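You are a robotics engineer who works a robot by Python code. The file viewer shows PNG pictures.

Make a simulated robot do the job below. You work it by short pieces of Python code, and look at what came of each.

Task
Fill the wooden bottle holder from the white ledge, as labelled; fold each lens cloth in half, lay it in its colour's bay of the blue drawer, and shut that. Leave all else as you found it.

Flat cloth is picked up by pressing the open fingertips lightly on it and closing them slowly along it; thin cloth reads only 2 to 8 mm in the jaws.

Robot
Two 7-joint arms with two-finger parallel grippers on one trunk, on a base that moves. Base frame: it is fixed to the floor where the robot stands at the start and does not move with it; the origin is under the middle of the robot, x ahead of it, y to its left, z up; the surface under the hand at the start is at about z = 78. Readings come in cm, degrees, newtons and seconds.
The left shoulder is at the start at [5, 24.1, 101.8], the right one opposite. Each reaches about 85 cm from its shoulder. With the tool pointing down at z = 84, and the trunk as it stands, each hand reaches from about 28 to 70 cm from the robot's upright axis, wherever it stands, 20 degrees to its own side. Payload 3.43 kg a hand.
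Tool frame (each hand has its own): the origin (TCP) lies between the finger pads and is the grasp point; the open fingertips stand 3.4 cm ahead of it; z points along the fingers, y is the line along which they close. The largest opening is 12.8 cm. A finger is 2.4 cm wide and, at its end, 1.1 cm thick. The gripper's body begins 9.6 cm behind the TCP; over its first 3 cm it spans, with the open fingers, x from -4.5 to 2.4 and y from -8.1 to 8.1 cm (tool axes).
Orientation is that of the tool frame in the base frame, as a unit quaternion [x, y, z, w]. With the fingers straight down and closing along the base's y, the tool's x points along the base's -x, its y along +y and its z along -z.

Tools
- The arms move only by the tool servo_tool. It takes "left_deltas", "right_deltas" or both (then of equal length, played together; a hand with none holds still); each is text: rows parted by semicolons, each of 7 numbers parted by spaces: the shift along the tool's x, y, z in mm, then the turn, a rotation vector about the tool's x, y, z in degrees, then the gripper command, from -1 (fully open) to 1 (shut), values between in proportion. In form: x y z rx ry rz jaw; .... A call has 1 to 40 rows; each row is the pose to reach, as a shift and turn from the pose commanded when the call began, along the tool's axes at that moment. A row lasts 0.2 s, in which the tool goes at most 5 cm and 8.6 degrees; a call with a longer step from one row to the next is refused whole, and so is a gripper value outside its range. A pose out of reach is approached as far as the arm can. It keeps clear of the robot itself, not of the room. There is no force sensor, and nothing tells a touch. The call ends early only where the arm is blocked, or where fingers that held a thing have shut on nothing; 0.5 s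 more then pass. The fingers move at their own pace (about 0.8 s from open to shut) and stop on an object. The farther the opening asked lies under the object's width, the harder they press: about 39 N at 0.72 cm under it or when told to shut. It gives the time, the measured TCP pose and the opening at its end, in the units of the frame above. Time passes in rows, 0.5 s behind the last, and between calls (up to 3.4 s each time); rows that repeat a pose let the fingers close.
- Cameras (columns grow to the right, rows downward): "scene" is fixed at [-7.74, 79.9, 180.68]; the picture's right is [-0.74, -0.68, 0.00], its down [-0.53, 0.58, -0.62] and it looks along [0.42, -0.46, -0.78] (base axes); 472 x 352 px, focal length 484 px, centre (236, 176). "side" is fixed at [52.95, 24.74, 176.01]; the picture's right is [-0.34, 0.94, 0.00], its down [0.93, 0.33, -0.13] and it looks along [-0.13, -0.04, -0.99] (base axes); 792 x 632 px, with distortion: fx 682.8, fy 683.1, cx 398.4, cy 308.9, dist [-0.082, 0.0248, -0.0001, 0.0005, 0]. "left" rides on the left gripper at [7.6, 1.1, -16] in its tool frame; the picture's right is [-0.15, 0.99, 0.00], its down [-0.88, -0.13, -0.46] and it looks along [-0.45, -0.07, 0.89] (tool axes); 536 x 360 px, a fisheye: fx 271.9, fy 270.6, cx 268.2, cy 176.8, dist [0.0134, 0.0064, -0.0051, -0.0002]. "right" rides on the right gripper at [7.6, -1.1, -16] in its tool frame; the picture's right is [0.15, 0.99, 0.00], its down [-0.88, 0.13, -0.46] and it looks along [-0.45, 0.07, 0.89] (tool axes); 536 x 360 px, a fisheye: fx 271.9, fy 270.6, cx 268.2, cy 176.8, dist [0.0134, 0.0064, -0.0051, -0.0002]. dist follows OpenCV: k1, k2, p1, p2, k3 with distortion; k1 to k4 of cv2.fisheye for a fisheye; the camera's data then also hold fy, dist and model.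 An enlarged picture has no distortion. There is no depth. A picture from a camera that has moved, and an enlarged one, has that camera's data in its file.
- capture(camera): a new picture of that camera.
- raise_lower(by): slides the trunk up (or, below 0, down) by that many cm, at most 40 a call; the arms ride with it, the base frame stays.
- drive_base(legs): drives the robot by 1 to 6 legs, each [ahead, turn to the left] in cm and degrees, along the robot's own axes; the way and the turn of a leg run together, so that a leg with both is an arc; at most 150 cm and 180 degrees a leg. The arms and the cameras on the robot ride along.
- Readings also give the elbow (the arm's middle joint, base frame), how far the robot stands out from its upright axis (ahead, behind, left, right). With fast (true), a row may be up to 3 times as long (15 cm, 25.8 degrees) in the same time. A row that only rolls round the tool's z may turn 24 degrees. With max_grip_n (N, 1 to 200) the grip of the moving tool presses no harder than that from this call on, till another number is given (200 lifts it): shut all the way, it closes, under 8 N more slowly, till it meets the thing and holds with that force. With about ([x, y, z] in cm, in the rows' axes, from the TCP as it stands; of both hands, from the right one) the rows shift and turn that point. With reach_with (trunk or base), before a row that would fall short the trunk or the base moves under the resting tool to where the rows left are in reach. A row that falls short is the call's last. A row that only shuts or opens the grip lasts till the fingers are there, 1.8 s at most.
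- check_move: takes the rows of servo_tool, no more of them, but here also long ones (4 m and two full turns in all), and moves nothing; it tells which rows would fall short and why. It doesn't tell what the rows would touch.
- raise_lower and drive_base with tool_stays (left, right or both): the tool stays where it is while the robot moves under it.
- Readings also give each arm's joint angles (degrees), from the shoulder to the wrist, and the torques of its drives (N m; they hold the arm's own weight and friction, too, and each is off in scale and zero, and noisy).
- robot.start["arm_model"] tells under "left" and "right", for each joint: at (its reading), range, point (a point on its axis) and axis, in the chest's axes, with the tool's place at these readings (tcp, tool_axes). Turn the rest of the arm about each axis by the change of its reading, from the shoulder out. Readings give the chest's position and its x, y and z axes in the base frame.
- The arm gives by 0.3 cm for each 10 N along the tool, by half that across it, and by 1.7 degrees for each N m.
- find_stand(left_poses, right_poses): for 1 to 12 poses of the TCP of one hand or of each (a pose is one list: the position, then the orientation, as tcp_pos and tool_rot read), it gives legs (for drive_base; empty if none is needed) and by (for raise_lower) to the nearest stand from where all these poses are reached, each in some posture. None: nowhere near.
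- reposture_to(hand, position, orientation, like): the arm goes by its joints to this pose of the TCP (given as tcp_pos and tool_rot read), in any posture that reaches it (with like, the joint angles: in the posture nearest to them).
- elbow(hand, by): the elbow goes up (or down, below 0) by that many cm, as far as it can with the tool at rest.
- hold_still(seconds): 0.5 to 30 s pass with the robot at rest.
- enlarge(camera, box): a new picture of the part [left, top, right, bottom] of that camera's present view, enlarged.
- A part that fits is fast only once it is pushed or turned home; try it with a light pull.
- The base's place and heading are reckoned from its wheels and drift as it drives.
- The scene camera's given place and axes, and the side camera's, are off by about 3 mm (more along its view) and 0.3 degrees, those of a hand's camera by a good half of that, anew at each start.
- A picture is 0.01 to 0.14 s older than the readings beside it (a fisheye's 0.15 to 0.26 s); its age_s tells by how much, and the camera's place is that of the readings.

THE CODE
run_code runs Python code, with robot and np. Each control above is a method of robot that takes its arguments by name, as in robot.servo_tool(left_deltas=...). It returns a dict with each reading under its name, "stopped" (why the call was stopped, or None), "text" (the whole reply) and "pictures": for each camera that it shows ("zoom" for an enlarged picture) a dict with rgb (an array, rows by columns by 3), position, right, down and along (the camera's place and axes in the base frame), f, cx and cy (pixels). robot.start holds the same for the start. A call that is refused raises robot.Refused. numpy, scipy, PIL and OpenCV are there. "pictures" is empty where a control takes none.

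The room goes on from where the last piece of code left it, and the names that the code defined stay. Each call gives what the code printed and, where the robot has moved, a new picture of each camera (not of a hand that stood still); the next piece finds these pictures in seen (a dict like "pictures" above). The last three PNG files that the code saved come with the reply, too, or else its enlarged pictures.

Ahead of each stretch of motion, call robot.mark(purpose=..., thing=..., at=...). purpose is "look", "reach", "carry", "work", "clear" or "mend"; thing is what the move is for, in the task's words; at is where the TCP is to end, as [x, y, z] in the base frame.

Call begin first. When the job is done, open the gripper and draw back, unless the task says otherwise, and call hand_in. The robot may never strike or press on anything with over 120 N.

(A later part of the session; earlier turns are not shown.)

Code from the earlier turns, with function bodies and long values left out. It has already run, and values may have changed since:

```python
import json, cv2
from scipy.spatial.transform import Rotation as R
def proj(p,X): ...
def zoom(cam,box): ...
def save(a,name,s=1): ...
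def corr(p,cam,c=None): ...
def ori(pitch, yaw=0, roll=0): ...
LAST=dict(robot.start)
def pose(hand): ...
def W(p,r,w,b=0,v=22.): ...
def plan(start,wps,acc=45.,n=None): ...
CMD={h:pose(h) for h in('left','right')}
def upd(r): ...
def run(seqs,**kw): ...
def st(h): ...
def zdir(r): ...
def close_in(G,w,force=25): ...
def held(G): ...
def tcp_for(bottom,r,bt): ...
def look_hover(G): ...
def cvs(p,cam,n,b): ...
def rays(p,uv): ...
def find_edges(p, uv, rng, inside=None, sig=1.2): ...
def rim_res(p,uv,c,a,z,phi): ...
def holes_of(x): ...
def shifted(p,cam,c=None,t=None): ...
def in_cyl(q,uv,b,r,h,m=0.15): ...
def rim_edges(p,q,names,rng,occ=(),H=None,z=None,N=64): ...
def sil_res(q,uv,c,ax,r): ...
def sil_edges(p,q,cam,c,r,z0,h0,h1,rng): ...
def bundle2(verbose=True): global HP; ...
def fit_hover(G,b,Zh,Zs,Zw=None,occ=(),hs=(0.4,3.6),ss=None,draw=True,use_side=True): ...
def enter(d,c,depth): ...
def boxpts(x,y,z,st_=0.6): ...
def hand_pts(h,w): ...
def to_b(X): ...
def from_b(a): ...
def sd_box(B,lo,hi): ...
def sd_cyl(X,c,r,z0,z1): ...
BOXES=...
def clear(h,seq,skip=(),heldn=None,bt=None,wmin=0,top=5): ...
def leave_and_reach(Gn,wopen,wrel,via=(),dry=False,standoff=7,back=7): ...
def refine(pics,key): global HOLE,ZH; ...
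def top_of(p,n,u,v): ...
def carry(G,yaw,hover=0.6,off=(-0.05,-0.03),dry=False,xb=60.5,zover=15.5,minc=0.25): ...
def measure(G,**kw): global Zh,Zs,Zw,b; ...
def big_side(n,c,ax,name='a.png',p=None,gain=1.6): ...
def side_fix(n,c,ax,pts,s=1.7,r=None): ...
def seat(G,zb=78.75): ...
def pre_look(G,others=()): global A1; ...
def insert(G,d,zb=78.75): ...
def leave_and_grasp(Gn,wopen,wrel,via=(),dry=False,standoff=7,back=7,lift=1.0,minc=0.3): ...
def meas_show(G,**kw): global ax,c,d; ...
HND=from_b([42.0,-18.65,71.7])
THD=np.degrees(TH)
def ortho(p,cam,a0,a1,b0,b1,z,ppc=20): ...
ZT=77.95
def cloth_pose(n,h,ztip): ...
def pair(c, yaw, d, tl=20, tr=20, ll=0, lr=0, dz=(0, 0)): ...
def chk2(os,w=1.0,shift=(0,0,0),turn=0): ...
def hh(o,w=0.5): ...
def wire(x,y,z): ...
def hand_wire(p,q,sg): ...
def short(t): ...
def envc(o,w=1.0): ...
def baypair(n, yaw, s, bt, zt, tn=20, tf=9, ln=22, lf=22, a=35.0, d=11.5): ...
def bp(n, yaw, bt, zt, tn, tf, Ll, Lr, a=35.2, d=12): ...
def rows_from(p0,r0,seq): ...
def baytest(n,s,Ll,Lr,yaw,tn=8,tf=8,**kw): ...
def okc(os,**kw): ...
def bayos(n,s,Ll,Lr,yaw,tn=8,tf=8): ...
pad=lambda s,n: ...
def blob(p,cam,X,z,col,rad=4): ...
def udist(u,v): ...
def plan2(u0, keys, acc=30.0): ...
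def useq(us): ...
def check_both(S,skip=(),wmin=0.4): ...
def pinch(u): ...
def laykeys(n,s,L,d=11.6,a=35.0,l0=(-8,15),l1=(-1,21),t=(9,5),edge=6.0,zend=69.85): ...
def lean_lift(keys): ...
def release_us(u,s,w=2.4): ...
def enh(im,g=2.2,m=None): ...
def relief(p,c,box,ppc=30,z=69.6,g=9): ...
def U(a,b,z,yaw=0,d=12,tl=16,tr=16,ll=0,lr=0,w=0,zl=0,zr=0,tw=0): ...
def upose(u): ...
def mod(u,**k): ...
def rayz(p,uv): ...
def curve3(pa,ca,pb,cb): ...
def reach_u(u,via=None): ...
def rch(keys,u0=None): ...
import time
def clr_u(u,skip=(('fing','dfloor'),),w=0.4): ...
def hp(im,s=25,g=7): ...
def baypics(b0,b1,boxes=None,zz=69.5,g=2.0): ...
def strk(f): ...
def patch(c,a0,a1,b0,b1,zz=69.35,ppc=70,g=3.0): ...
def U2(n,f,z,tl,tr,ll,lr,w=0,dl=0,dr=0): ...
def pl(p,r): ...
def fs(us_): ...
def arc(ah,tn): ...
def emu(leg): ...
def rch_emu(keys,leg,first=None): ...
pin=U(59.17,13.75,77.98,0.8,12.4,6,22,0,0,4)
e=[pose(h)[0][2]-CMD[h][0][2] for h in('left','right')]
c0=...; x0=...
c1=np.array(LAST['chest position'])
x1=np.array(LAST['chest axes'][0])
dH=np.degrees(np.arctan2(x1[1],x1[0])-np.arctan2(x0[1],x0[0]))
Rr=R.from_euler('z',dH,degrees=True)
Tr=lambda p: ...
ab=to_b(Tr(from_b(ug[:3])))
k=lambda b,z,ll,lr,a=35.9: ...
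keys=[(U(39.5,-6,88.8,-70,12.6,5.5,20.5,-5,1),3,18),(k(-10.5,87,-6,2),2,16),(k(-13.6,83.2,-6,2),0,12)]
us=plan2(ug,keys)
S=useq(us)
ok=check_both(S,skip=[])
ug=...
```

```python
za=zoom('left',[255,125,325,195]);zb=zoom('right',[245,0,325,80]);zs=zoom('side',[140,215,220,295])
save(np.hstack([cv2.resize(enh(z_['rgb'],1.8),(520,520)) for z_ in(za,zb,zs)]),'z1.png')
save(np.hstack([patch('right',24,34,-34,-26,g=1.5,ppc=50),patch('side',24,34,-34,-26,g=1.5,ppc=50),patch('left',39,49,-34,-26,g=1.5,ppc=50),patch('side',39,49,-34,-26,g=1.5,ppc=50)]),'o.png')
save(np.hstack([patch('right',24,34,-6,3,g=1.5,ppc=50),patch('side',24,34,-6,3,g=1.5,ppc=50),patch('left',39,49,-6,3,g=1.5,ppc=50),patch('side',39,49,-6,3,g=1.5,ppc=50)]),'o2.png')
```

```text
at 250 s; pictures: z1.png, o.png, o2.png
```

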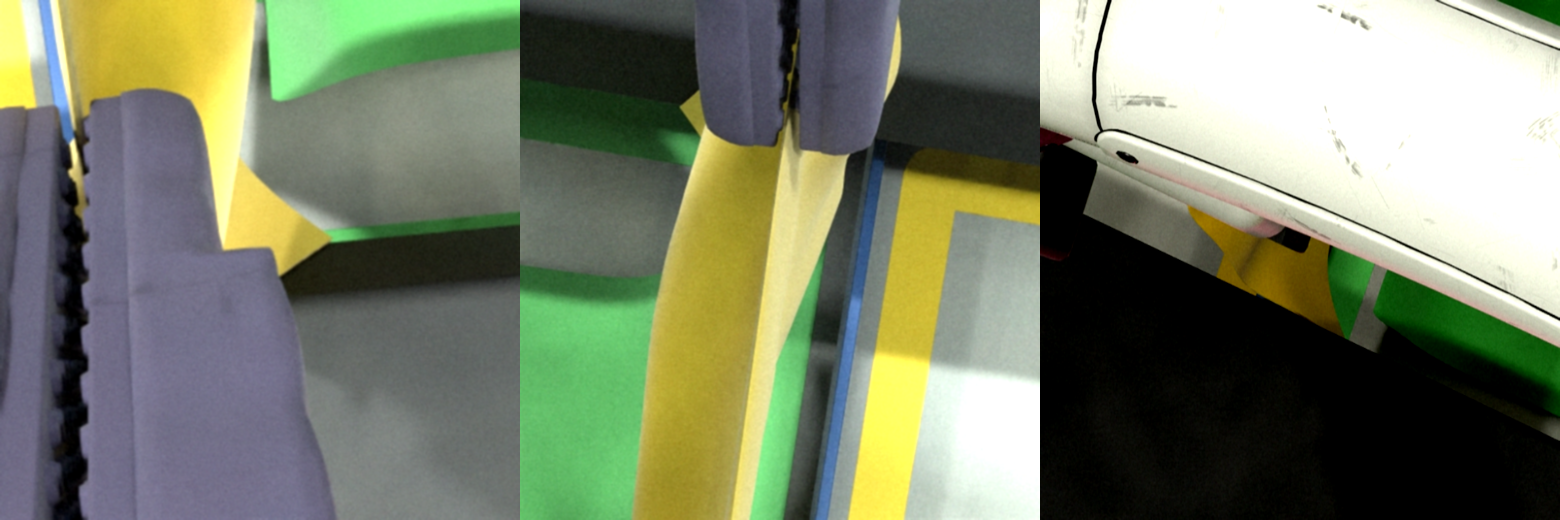

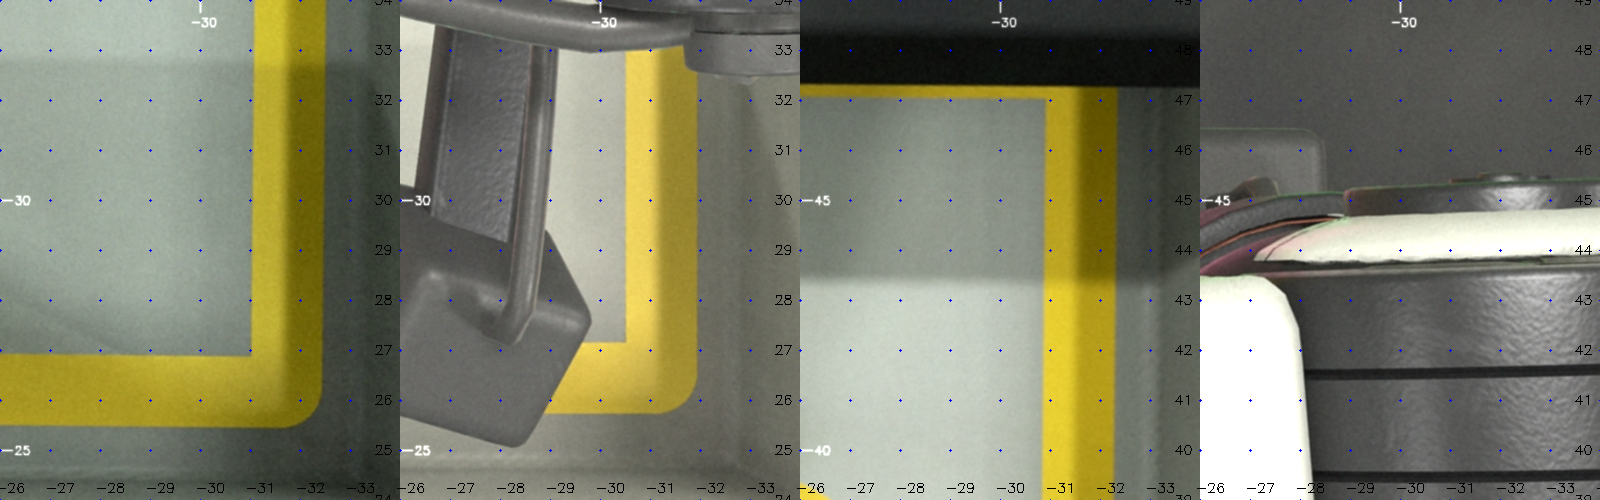

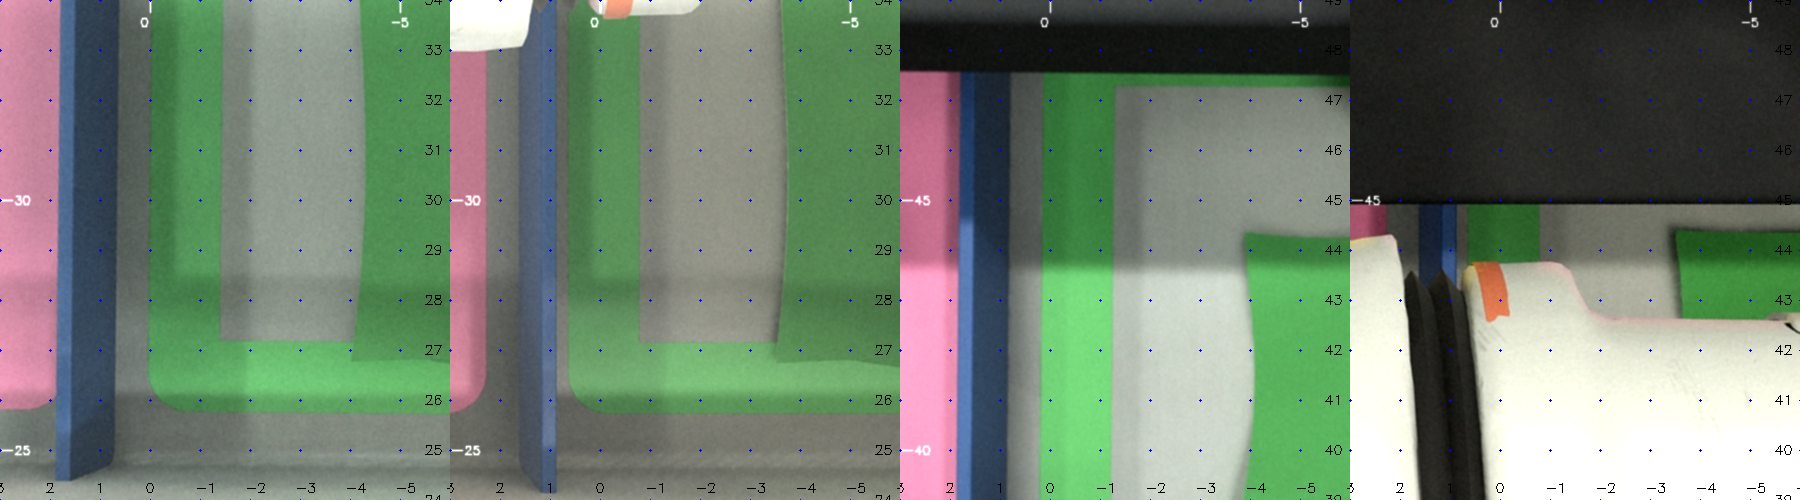

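```python
BOXES0=dict(BOXES)
for n_,(lo,hi) in BOXES0.items():
    if n_ in('bench','dfront','dfloor','dR','dL','div1','div2'): BOXES[n_]=(tuple(np.array(lo)+[-0.22,-0.42,0]),tuple(np.array(hi)+[-0.22,-0.42,0]))
k=lambda b,z,ll,lr,a=35.3,tr=19.3:U(a,b,z,-90,12.48,5,tr,ll,lr)
keys=[(k(-14.9,81.4,-6,2,35.0,19.8),0.8,8),(k(-16.6,79.9,-6,2,34.9,19.6),1.2,8),(k(-21.3,77.2,-7,2,35.0),2,9),(k(-25.3,73.2,-7,3,35.3),2,6),(k(-28.1,69.95,-7,4,35.4),0,4)]
lean_lift(keys[-1:])
us=plan2(ug,keys);S=useq(us)
ok=check_both(S,skip=[('fing','dfloor')]);print(ok)
if ok:
    r=run(S,max_grip_n=18);ug=us[-1]
    baypics(-34,-14,g=1.8)
```

```text
17 every row is in reach
clearance [(('fing', 'bench'), (1.49, 16)), (('fing', 'dR'), (3.42, 16)), (('body', 'bench'), (4.07, 16))]
clearance [(('fing', 'dfront'), (0.84, 16)), (('fing', 'dR'), (2.57, 16)), (('body', 'rtable'), (5.18, 16))]
hand-hand (1.2, 'cam', 'cam', 6)
True
t=254.5 | left p=[ 41.09 -28.6   73.81] err=[-0.311 -0.118  0.261] ang=0.62 open=0.19 q=[66, -11, -80, 37, -108, 75, -109] | right p=[ 27.61 -28.7   73.42] err=[ 0.119  0.153 -0.119] ang=0.41 open=0.19 q=[55, 48, -87, 116, -134, 64, 50] chest 114.77
at 255 s; pictures: scene, right, left, side, o.png
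```

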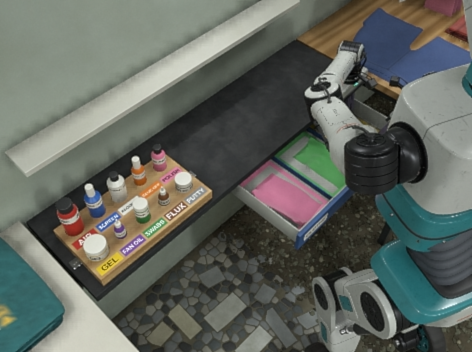

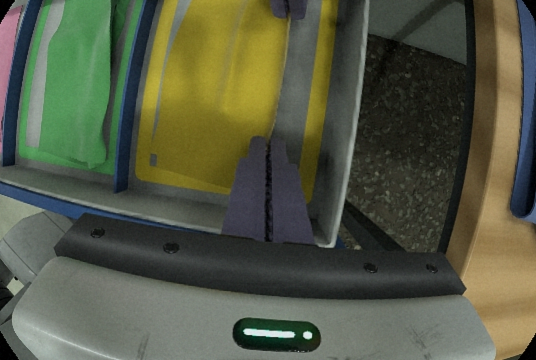

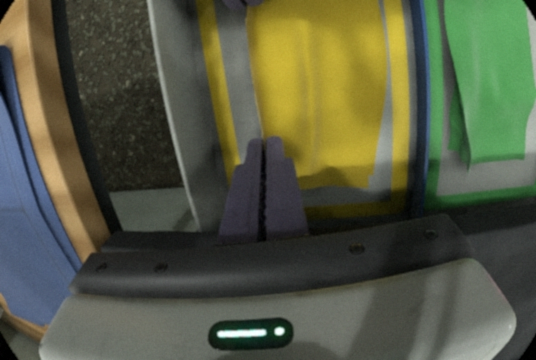

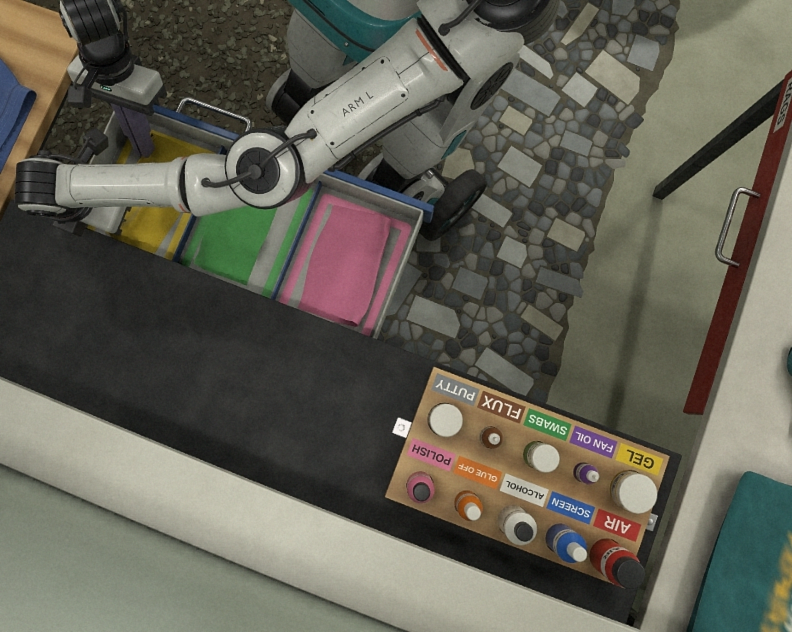

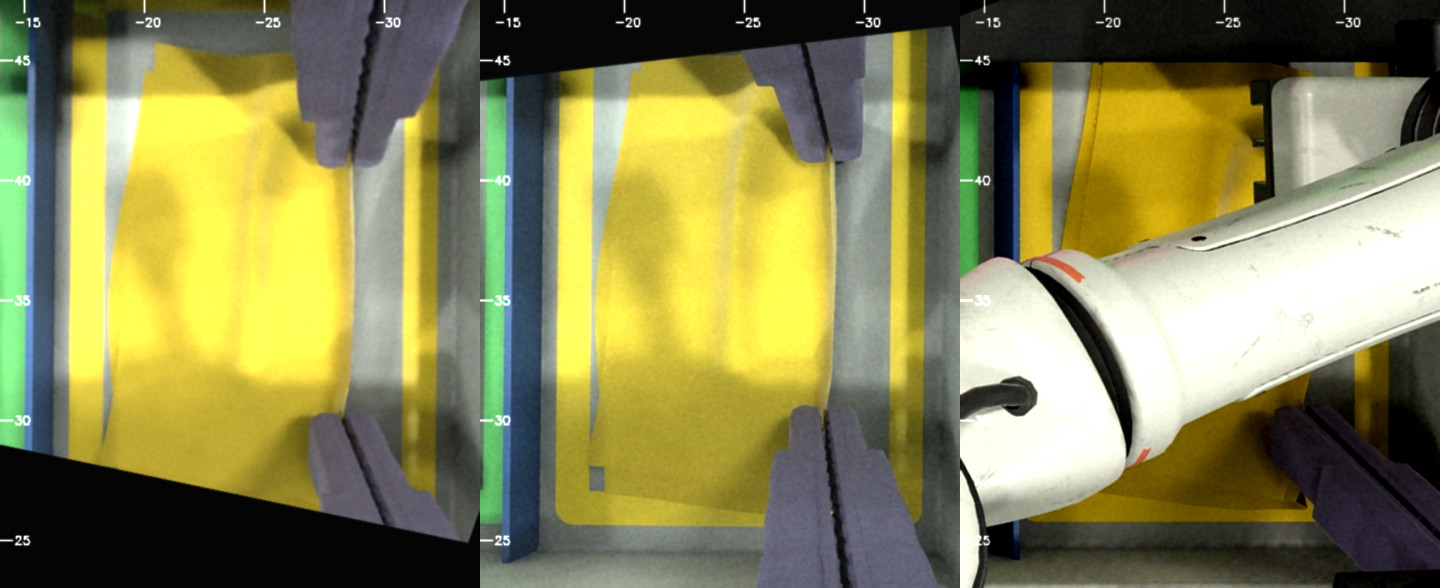

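```python
a_=mod(ug,w=1.4,b=ug[1]-0.2);b_=mod(ug,w=2.2,b=ug[1]-0.65,z=ug[2]+0.15);c_=mod(ug,w=2.2,b=ug[1]-1.15,z=ug[2]+0.7,ll=-7.5,lr=3)
up1=mod(c_,z=73.5,b=ug[1]-1.1);up2=mod(c_,z=80,b=-26,tr=14,ll=-10,lr=5,d=13.4,w=2.6)
us=[a_,a_,b_,c_]+plan2(c_,[(up1,1.5,10),(up2,0,16)]);S=useq(us)
ok=check_both(S,skip=[('fing','dfloor')]);print(ok)
if ok:
    robot.mark(purpose='clear',thing='yellow lens cloth',at=[float(x) for x in S['right'][-1][0]])
    r=run(S,max_grip_n=18);ug=us[-1]
    baypics(-34,-14,g=1.8)
```

```text
11 every row is in reach
clearance [(('fing', 'dR'), (1.41, 3)), (('fing', 'bench'), (1.49, 0)), (('body', 'bench'), (4.07, 0))]
clearance [(('fing', 'dR'), (0.65, 3)), (('fing', 'dfront'), (0.83, 0)), (('body', 'rtable'), (4.57, 3))]
hand-hand (1.4, 'cam', 'cam', 3)
True
t=257.1 | left p=[ 41.69 -26.21  83.86] err=[-0.214  0.006  0.288] ang=0.54 open=2.54 q=[73, 2, -76, 62, -105, 84, -99] | right p=[ 27.47 -26.71  83.5 ] err=[ 0.099  0.104 -0.095] ang=0.27 open=2.59 q=[67, 46, -81, 122, -115, 79, 51] chest 114.76
at 257 s; pictures: scene, right, left, side, o.png
```

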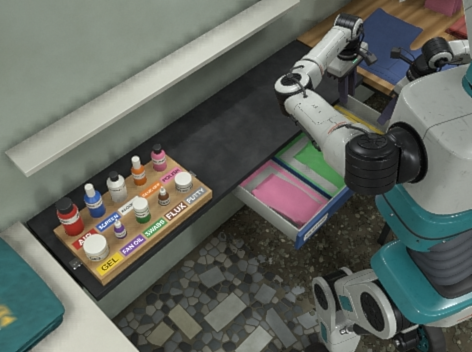

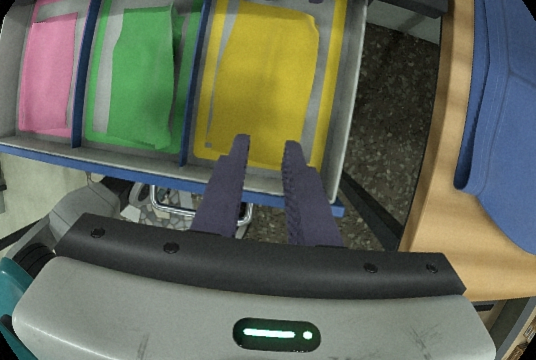

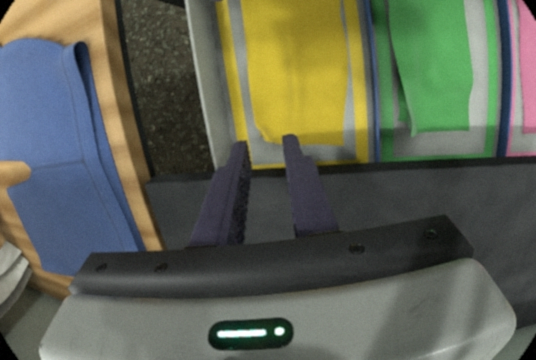

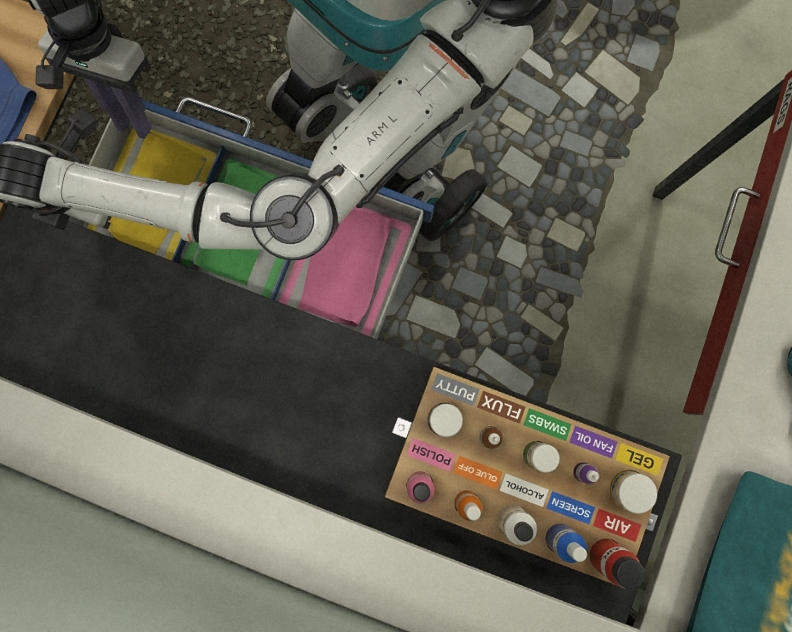

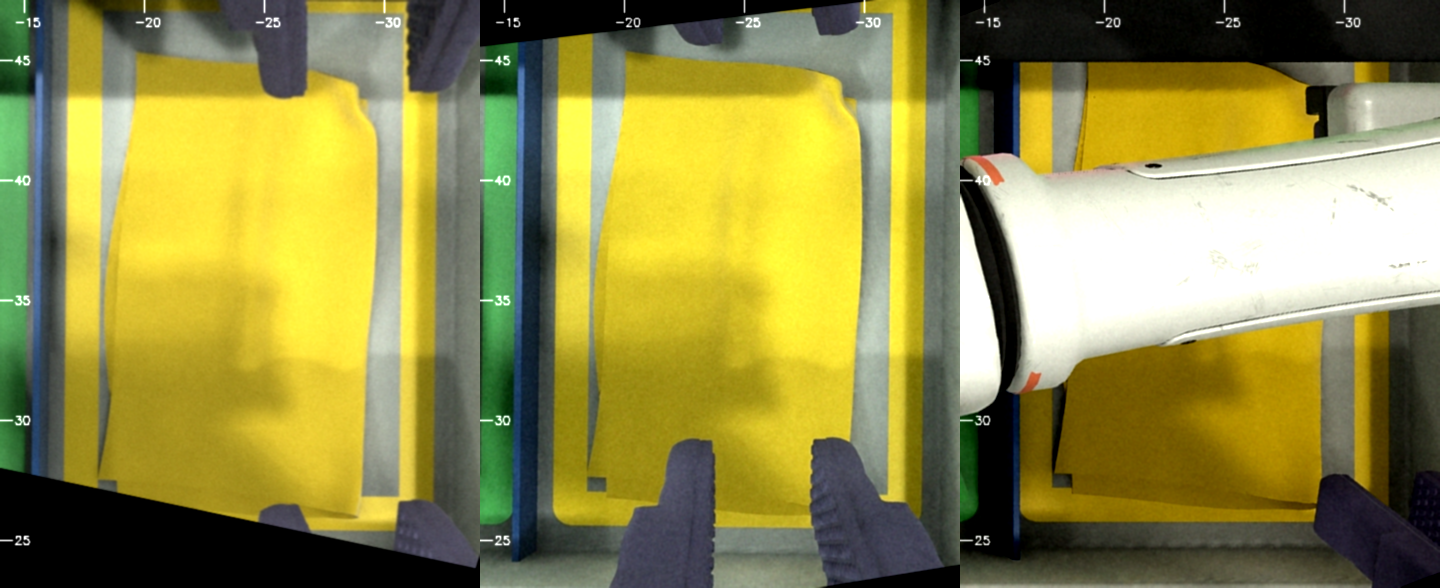

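```python
za=zoom('right',[95,0,205,110]);zb=zoom('left',[380,40,490,150]);zc=zoom('right',[95,70,185,160])
save(np.hstack([enh(z_['rgb'],2.0) for z_ in(za,zb,zc)]),'z1.png')
p=robot.capture(camera='scene')['pictures']['scene'];uv=proj(corr(p,'scene'),np.array([from_b([36,0,70])]))[0]
z=zoom('scene',[uv[0]-55,uv[1]-50,uv[0]+55,uv[1]+40]);save(enh(z['rgb'],1.5),'sc.png',2)
```

```text
at 257 s; pictures: z1.png, sc.png
```

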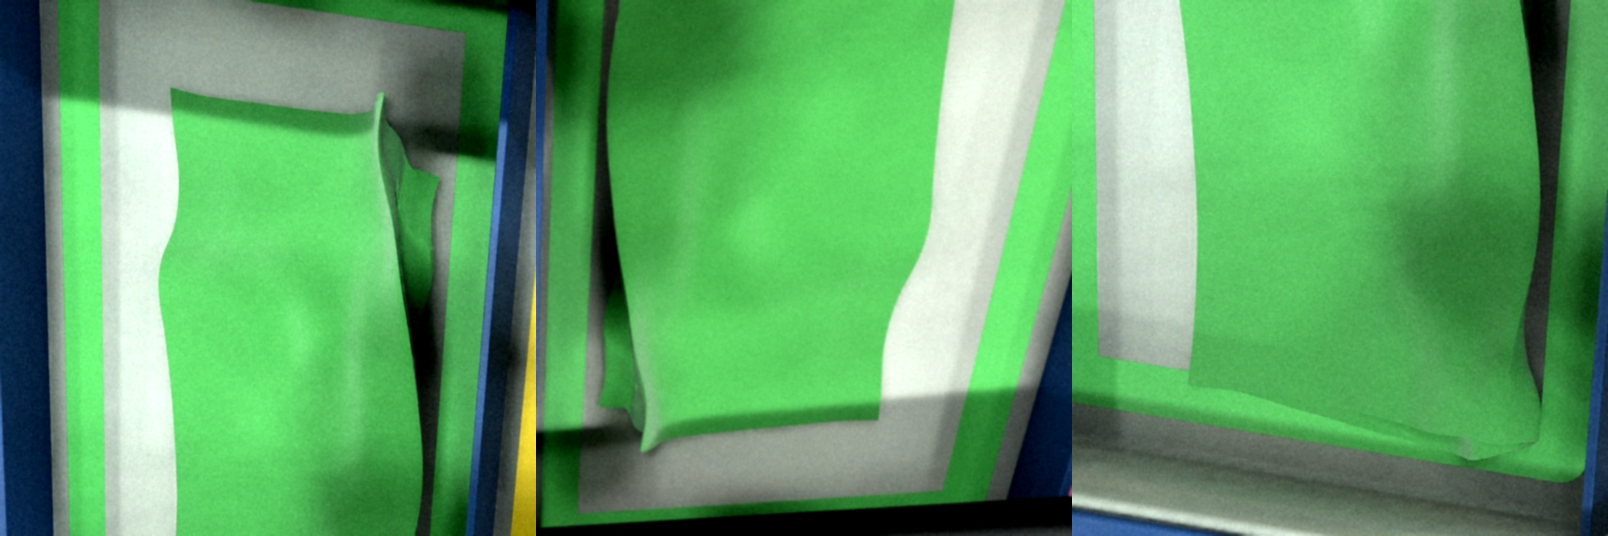

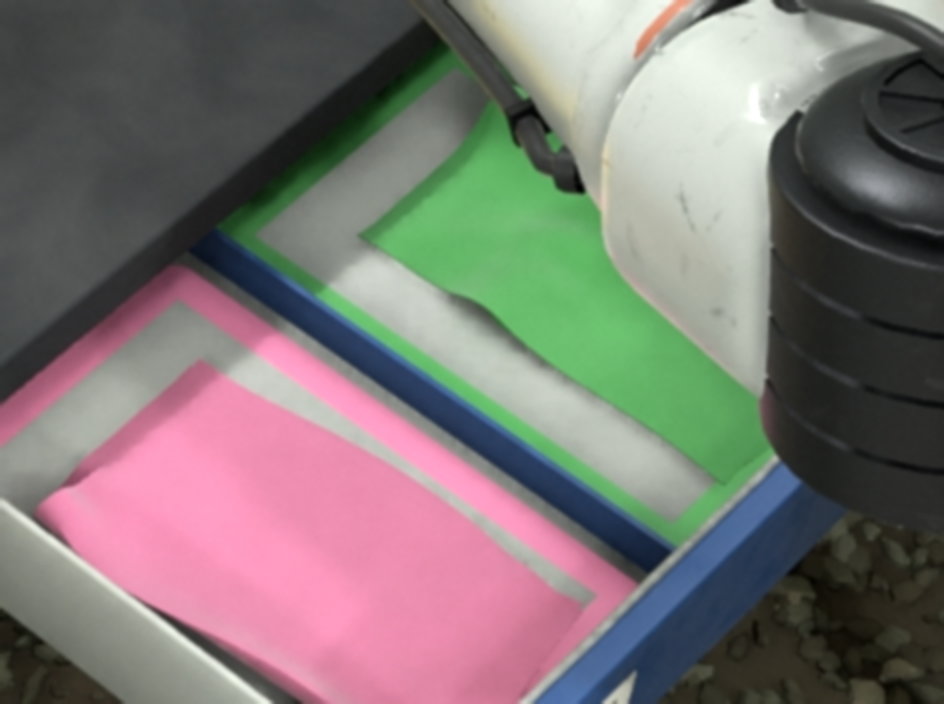

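```python
za=zoom('right',[155,10,205,70]);zb=zoom('left',[385,95,425,140])
save(np.hstack([cv2.resize(enh(z_['rgb'],2.6),(760,int(760*z_['rgb'].shape[0]/z_['rgb'].shape[1])))[:760] for z_ in(za,zb)]),'z1.png')
print(za['rgb'].shape,zb['rgb'].shape)
import os,glob
print(sorted([(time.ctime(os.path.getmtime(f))[11:19],f) for f in glob.glob('*.png')])[-25:])
```

```text
(536, 536, 3) (536, 536, 3)
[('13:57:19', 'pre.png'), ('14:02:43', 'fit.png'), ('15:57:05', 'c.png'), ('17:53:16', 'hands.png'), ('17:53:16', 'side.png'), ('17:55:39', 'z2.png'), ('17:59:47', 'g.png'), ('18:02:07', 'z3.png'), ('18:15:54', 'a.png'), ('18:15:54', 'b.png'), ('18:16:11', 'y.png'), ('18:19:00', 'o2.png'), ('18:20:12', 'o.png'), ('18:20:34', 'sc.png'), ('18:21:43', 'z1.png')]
at 257 s; pictures: z1.png
```

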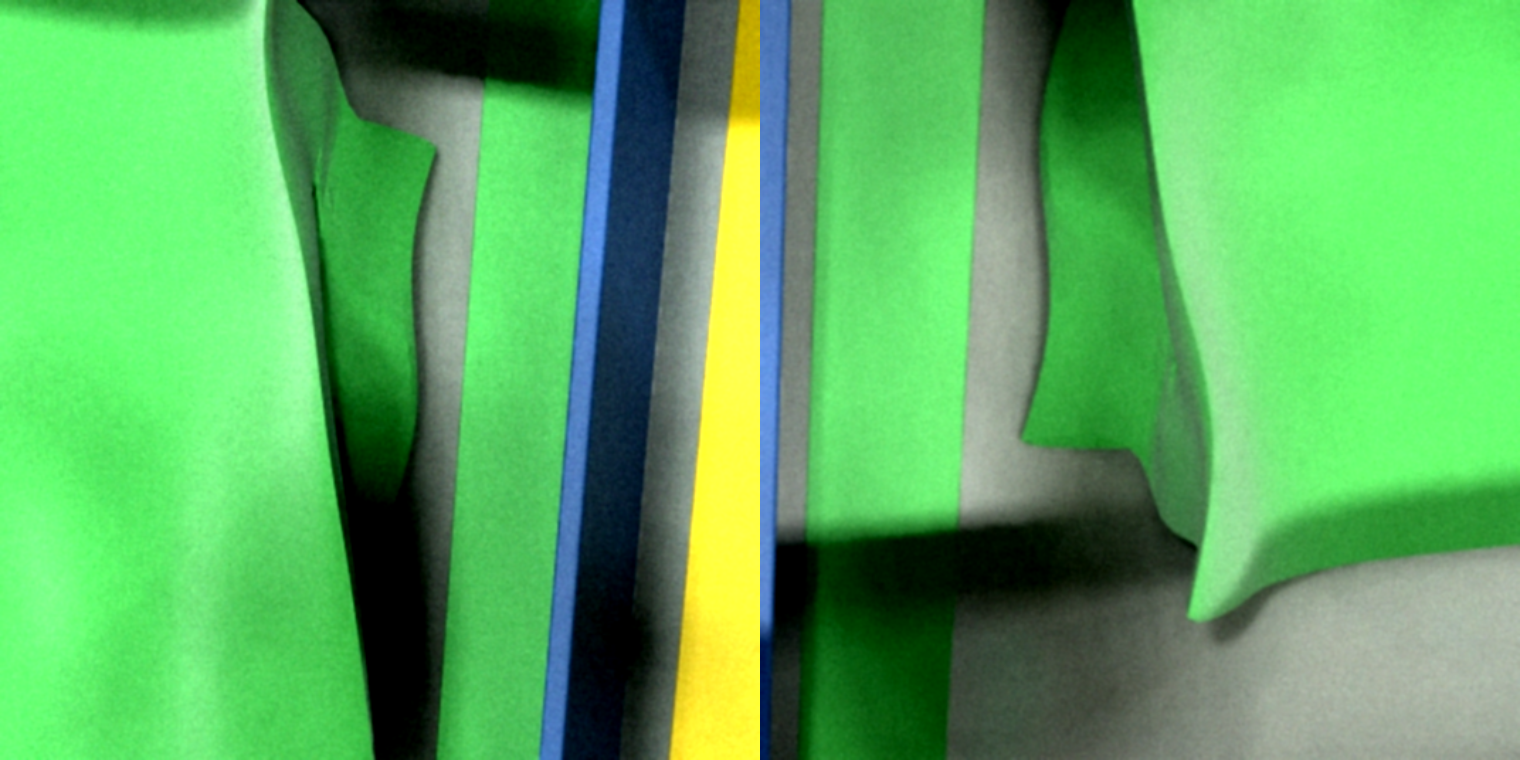

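```python
def avgz(c,a0,a1,b0,b1,n=12,zz=69.6):
    p=robot.capture(camera=c)['pictures'][c]
    X=np.array([from_b([a,b,zz]) for a in(a0,(a0+a1)/2,a1) for b in(b0,b1)]);uv=proj(corr(p,c),X);H,Wd=p['rgb'].shape[:2]
    lo=np.maximum(uv.min(0)-2,0);hi=np.minimum(uv.max(0)+2,[Wd,H]);zs=[zoom(c,[lo[0],lo[1],hi[0],hi[1]]) for _ in range(n)]
    z=dict(zs[0]);z['rgb']=np.mean([q['rgb'].astype(np.float32) for q in zs],0).astype(np.float32);return z
t0=time.time()
G={c:avgz(c,24,46,-16,-1) for c in('left','right','scene')};print(time.time()-t0)
ims=[]
for c in G:
    o=ortho(G[c],c,24,46,-16,-1,69.6,34).astype(np.float32)[...,1]
    x=cv2.GaussianBlur(o,(0,0),1.0);ims.append(np.clip(128+12*(x-cv2.GaussianBlur(x,(0,0),10)),0,255))
save(np.repeat(np.hstack(ims)[...,None],3,2),'o.png')
ims=[]
for c in G:
    o=ortho(G[c],c,24,46,-16,-1,69.6,34).astype(np.float32)[...,1];m=np.median(o[200:600,150:350]);ims.append(np.clip(140+5*(o-m),0,255))
save(np.repeat(np.hstack(ims)[...,None],3,2),'o2.png')
```

```text
14.805888891220093
at 257 s; pictures: o.png, o2.png
```

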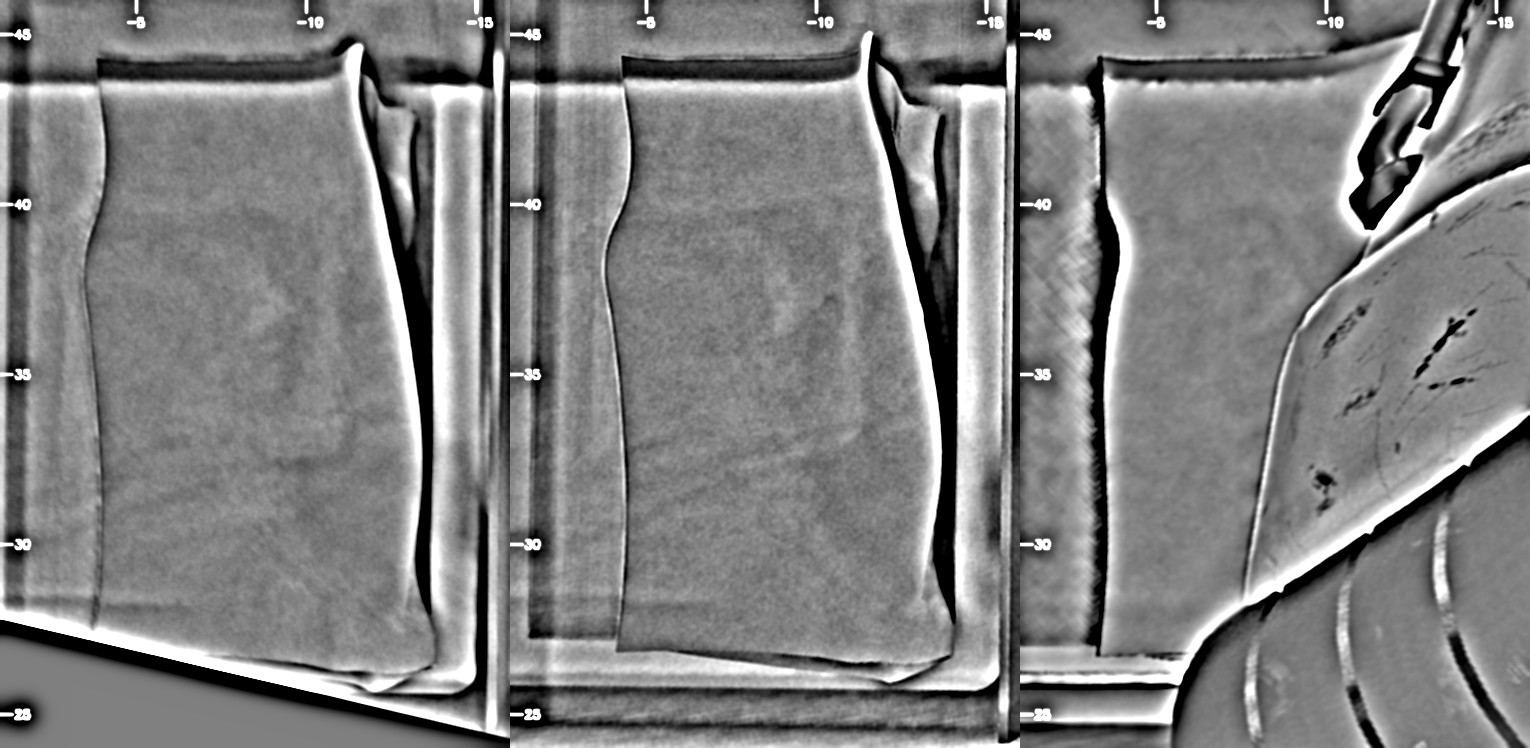

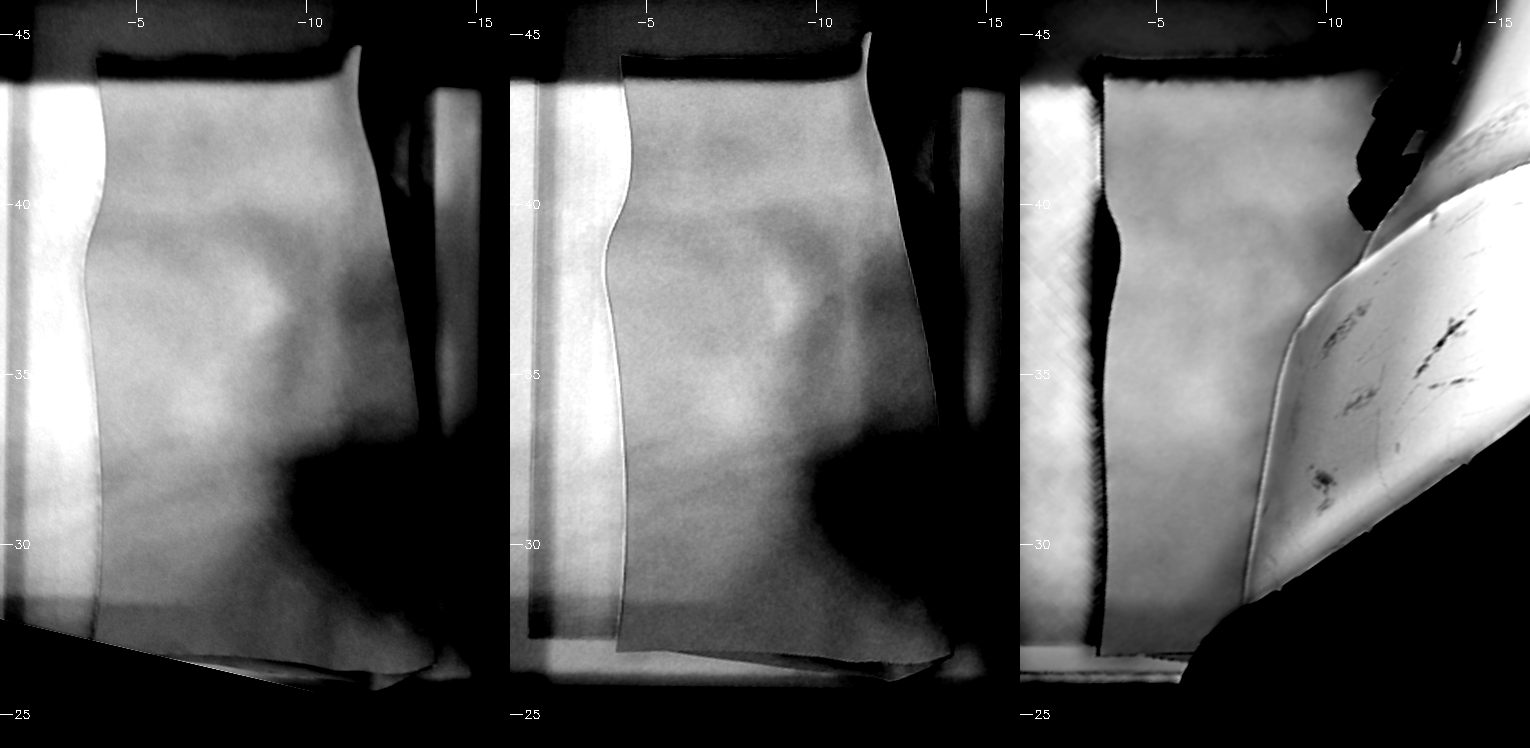

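```python
print(np.round(to_b(HND),2))
save(np.hstack([patch('right',15,27,-27,-11,zz=71.7,g=1.3,ppc=45),patch('side',15,27,-27,-11,zz=71.7,g=1.3,ppc=45)]),'o.png')
```

```text
[ 42.   -18.65  71.7 ]
at 257 s; pictures: o.png
```

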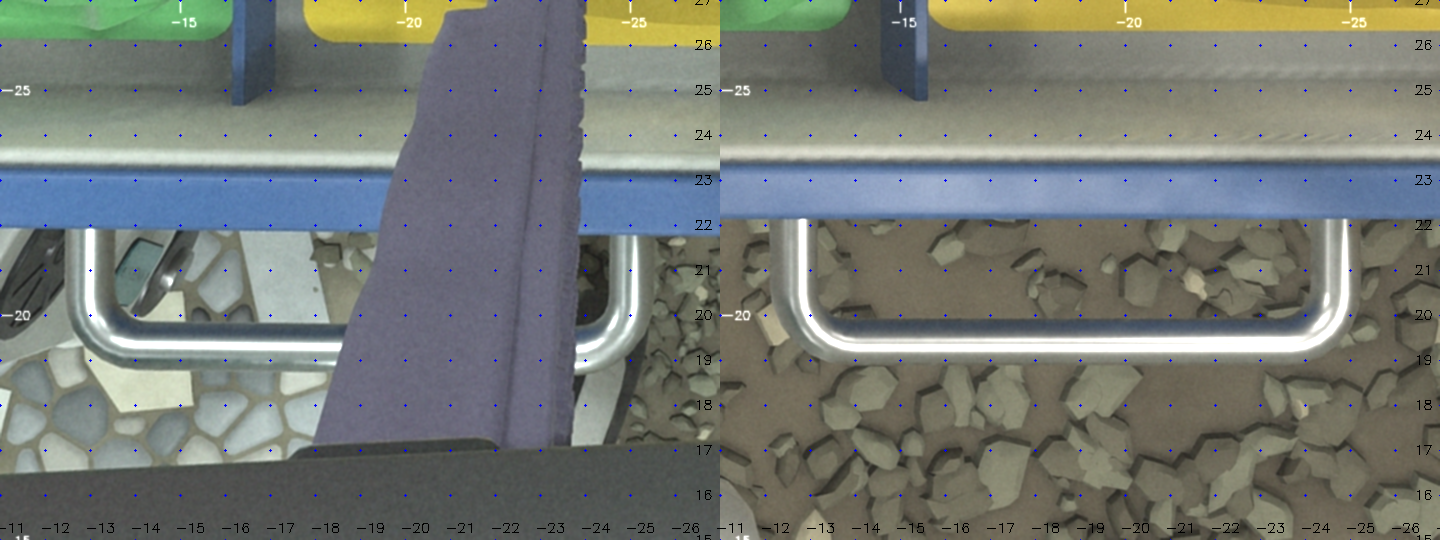

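```python
RP=ori(87,THD)   # camera ahead, jaws along the bar
print('turn from now',np.degrees((RP*CMD['right'][1].inv()).magnitude()))
tipR=lambda a,b,z,r_=RP:from_b([a,b,z])-3.4*zdir(r_)
BOXES['handle']=((18.7,-25.6,71.1),(22.8,-12.4,72.3))
wr=[W(tipR(19.5,-21.5,79.2),RP,2.6,3,20),W(tipR(15.9,-19.2,76),RP,2.6,2,16),W(tipR(16.2,-19.1,70.0),RP,2.6,1.0,12),W(tipR(17.3,-19.1,70.0),RP,2.6,0,6)]
sR=plan(st('right'),wr)
push=plan(sR[-1],[W(tipR(36.5,-19.2,70.0),RP,2.6,1,13),W(tipR(39.3,-19.25,70.0),RP,2.6,0,5)])
RL=ori(80,-26);pL=np.array([38.5,8,93.0])
sL=plan(st('left'),[W(CMD['left'][0]+[0,7,6],CMD['left'][1],5,5,24),W(pL,RL,12.8,0,26)])
print(len(sR),len(push),len(sL))
S={'right':sR+push,'left':sL}
n=max(len(s) for s in S.values());S={h:pad(s,n) for h,s in S.items()}
print(robot.check_move(**{h+'_deltas':rows_from(*CMD[h],s) for h,s in S.items()})['text'][:500])
clear('right',sR);clear('left',sL);clear('right',push,skip=['handle','dfront','dfloor','div1','div2'])
print(min((hh({h:S[h][i][:2] for h in S},5)+(i,)) for i in range(n)))
```

```text
turn from now 179.2611823102737
33 12 12
Traceback (most recent call last):
  File "code131", line 14, in <module>
    print(robot.check_move(**{h+'_deltas':rows_from(*CMD[h],s) for h,s in S.items()})['text'][:500])
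          ~~~~~~~~~~~~~~~~^^^^^^^^^^^^^^^^^^^^^^^^^^^^^^^^^^^^^^^^^^^^^^^^^^^^^^^^^^^
Refused: the rows must be a list of 1 to 40 entries
at 257 s; pictures: none, as the robot has not moved
```

```python
RP=ori(93,180+THD)
print('turn from now',np.degrees((RP*CMD['right'][1].inv()).magnitude()),zdir(RP))
tipR=lambda a,b,z:from_b([a,b,z])-3.4*zdir(RP)
wr=[W(tipR(19.5,-21.5,79.2),RP,2.6,3,20),W(tipR(15.9,-19.2,76),RP,2.6,2,16),W(tipR(16.2,-19.1,70.0),RP,2.6,1.0,12),W(tipR(17.3,-19.1,70.0),RP,2.6,0,6)]
sR=plan(st('right'),wr)
push=plan(sR[-1],[W(tipR(36.5,-19.2,70.0),RP,2.6,1,13),W(tipR(39.3,-19.25,70.0),RP,2.6,0,5)])
print(len(sR),len(push),len(sL))
S={'right':sR+push,'left':sL}
n=max(len(s) for s in S.values());S={h:pad(s,n) for h,s in S.items()}
print(robot.check_move(**{h+'_deltas':rows_from(*CMD[h],s) for h,s in S.items()})['text'][:500])
clear('right',sR);clear('left',sL);clear('right',sR+push,skip=['handle','dfront','dfloor','div1','div2'])
print(min((hh({h:S[h][i][:2] for h in S},5)+(i,)) for i in range(n)))
```

```text
turn from now 12.079865648286473 [ 0.052 -0.001 -0.999]
10 12 12
every row is in reach
clearance [(('fing', 'handle'), (0.27, 9)), (('fing', 'dfront'), (3.77, 3)), (('fing', 'div1'), (6.29, 9)), (('fing', 'dfloor'), (6.34, 9)), (('fing', 'dR'), (6.56, 0))]
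clearance [(('fing', 'bench'), (2.81, 0)), (('fing', 'dR'), (7.26, 0)), (('fing', 'div1'), (10.23, 1)), (('fing', 'dfloor'), (10.68, 0)), (('fing', 'rtable'), (12.81, 0))]
clearance [(('fing', 'bench'), (4.81, 21)), (('fing', 'dR'), (6.56, 0)), (('body', 'bench'), (6.73, 21)), (('body', 'dR'), (10.09, 21)), (('cam', 'bench'), (11.03, 21))]
(2.2, 'cam', 'cam', 0)
at 257 s; pictures: scene, side
```

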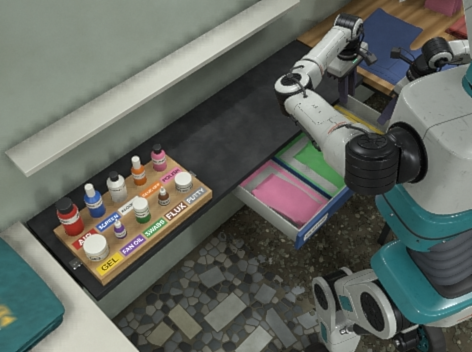

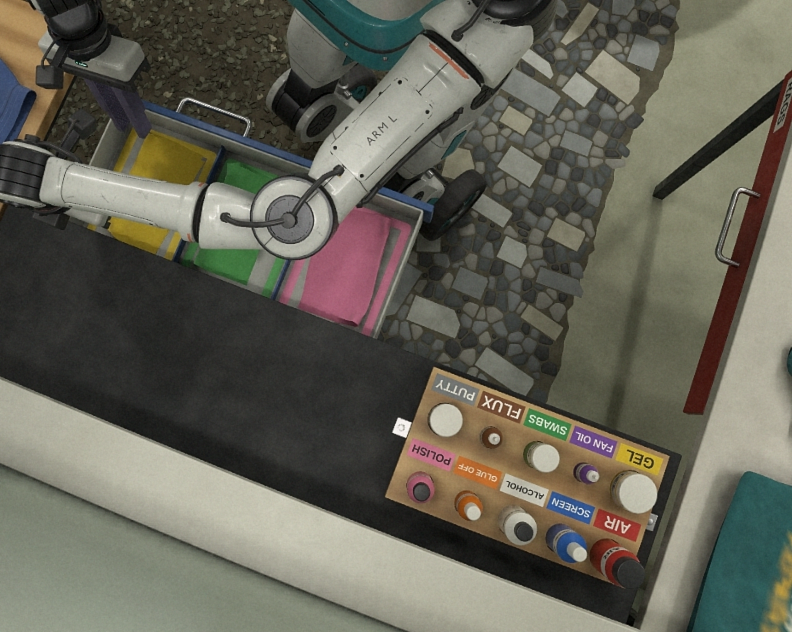

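```python
robot.mark(purpose='reach',thing='blue drawer',at=[float(x) for x in sR[-1][0]])
r=run({'right':sR,'left':sL},max_grip_n=200)
zs=zoom('side',[60,80,440,383]);save(zs['rgb'],'z3.png',1.3)
```

```text
t=260.1 | right p=[ 16.84 -19.34  73.31] err=[ 0.085  0.083 -0.085] ang=0.38 open=2.59 q=[56, 36, -96, 127, -130, 85, 69] | left p=[38.44  8.05 93.  ] err=[-0.06  0.05  0.  ] ang=0.67 open=12.65 q=[72, 65, -67, 138, -99, 96, -110] chest 114.85
at 260 s; pictures: scene, right, left, side, z3.png
```

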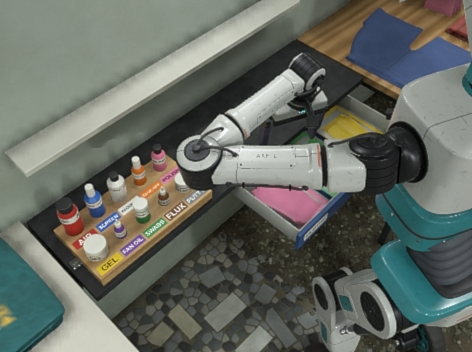

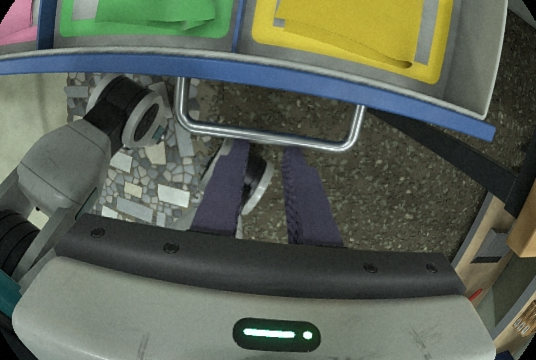

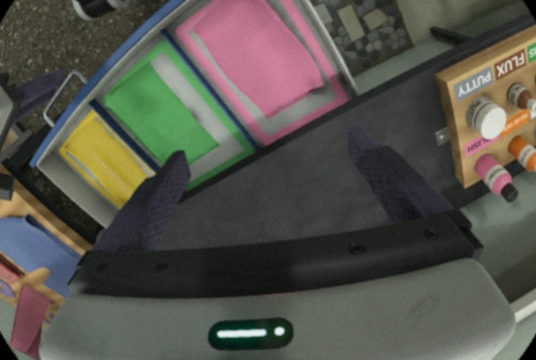

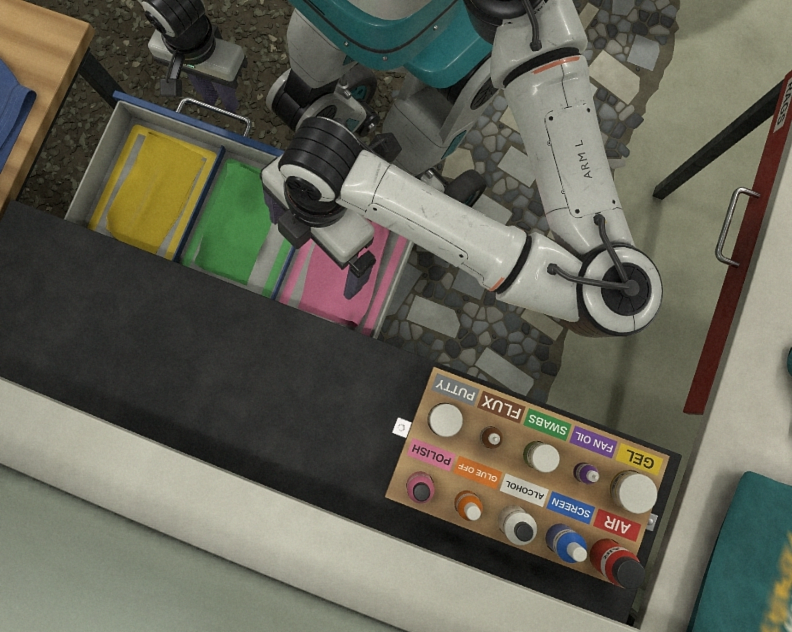

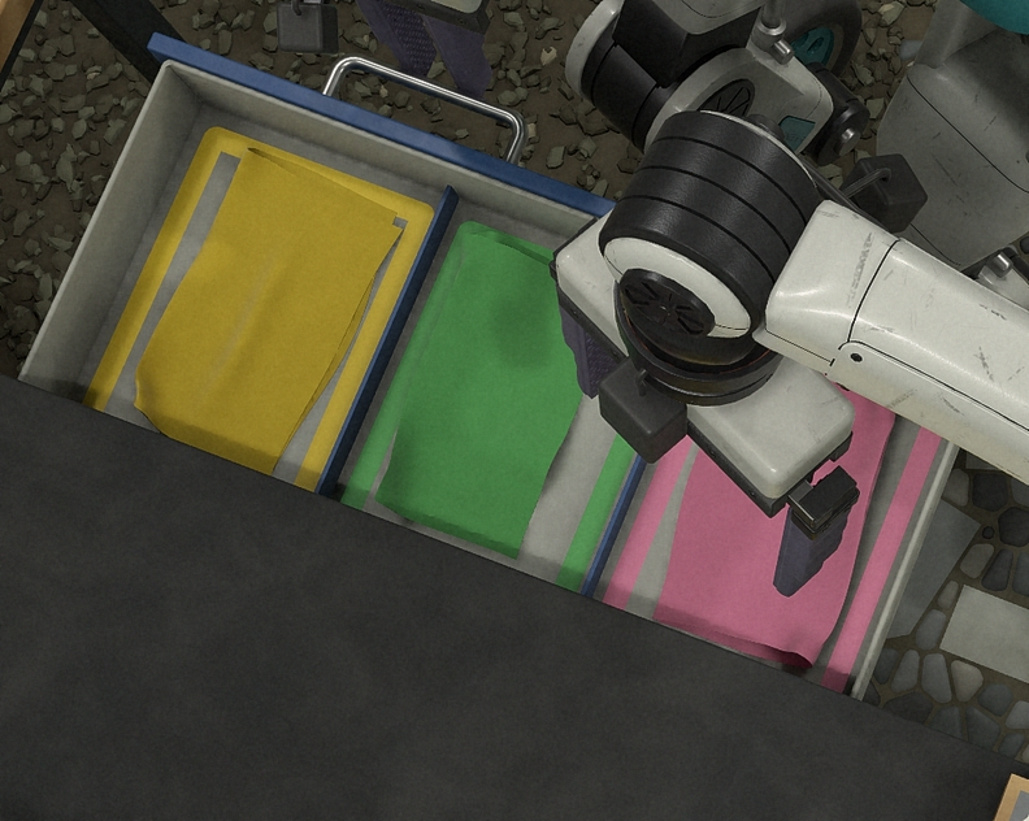

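```python
def avgb(c,box,n=6):
    zs=[zoom(c,box) for _ in range(n)];z=dict(zs[0]);z['rgb']=np.mean([q['rgb'].astype(np.float32) for q in zs],0).astype(np.float32);return z
za=avgb('right',[85,0,235,60]);zb=avgb('left',[125,50,230,175])
print(za['rgb'].shape,zb['rgb'].shape)
save(enh(za['rgb'],2.6),'z1.png',2);save(enh(zb['rgb'],2.4),'z2.png',1.7)
```

```text
(536, 536, 3) (536, 536, 3)
at 260 s; pictures: z1.png, z2.png
```

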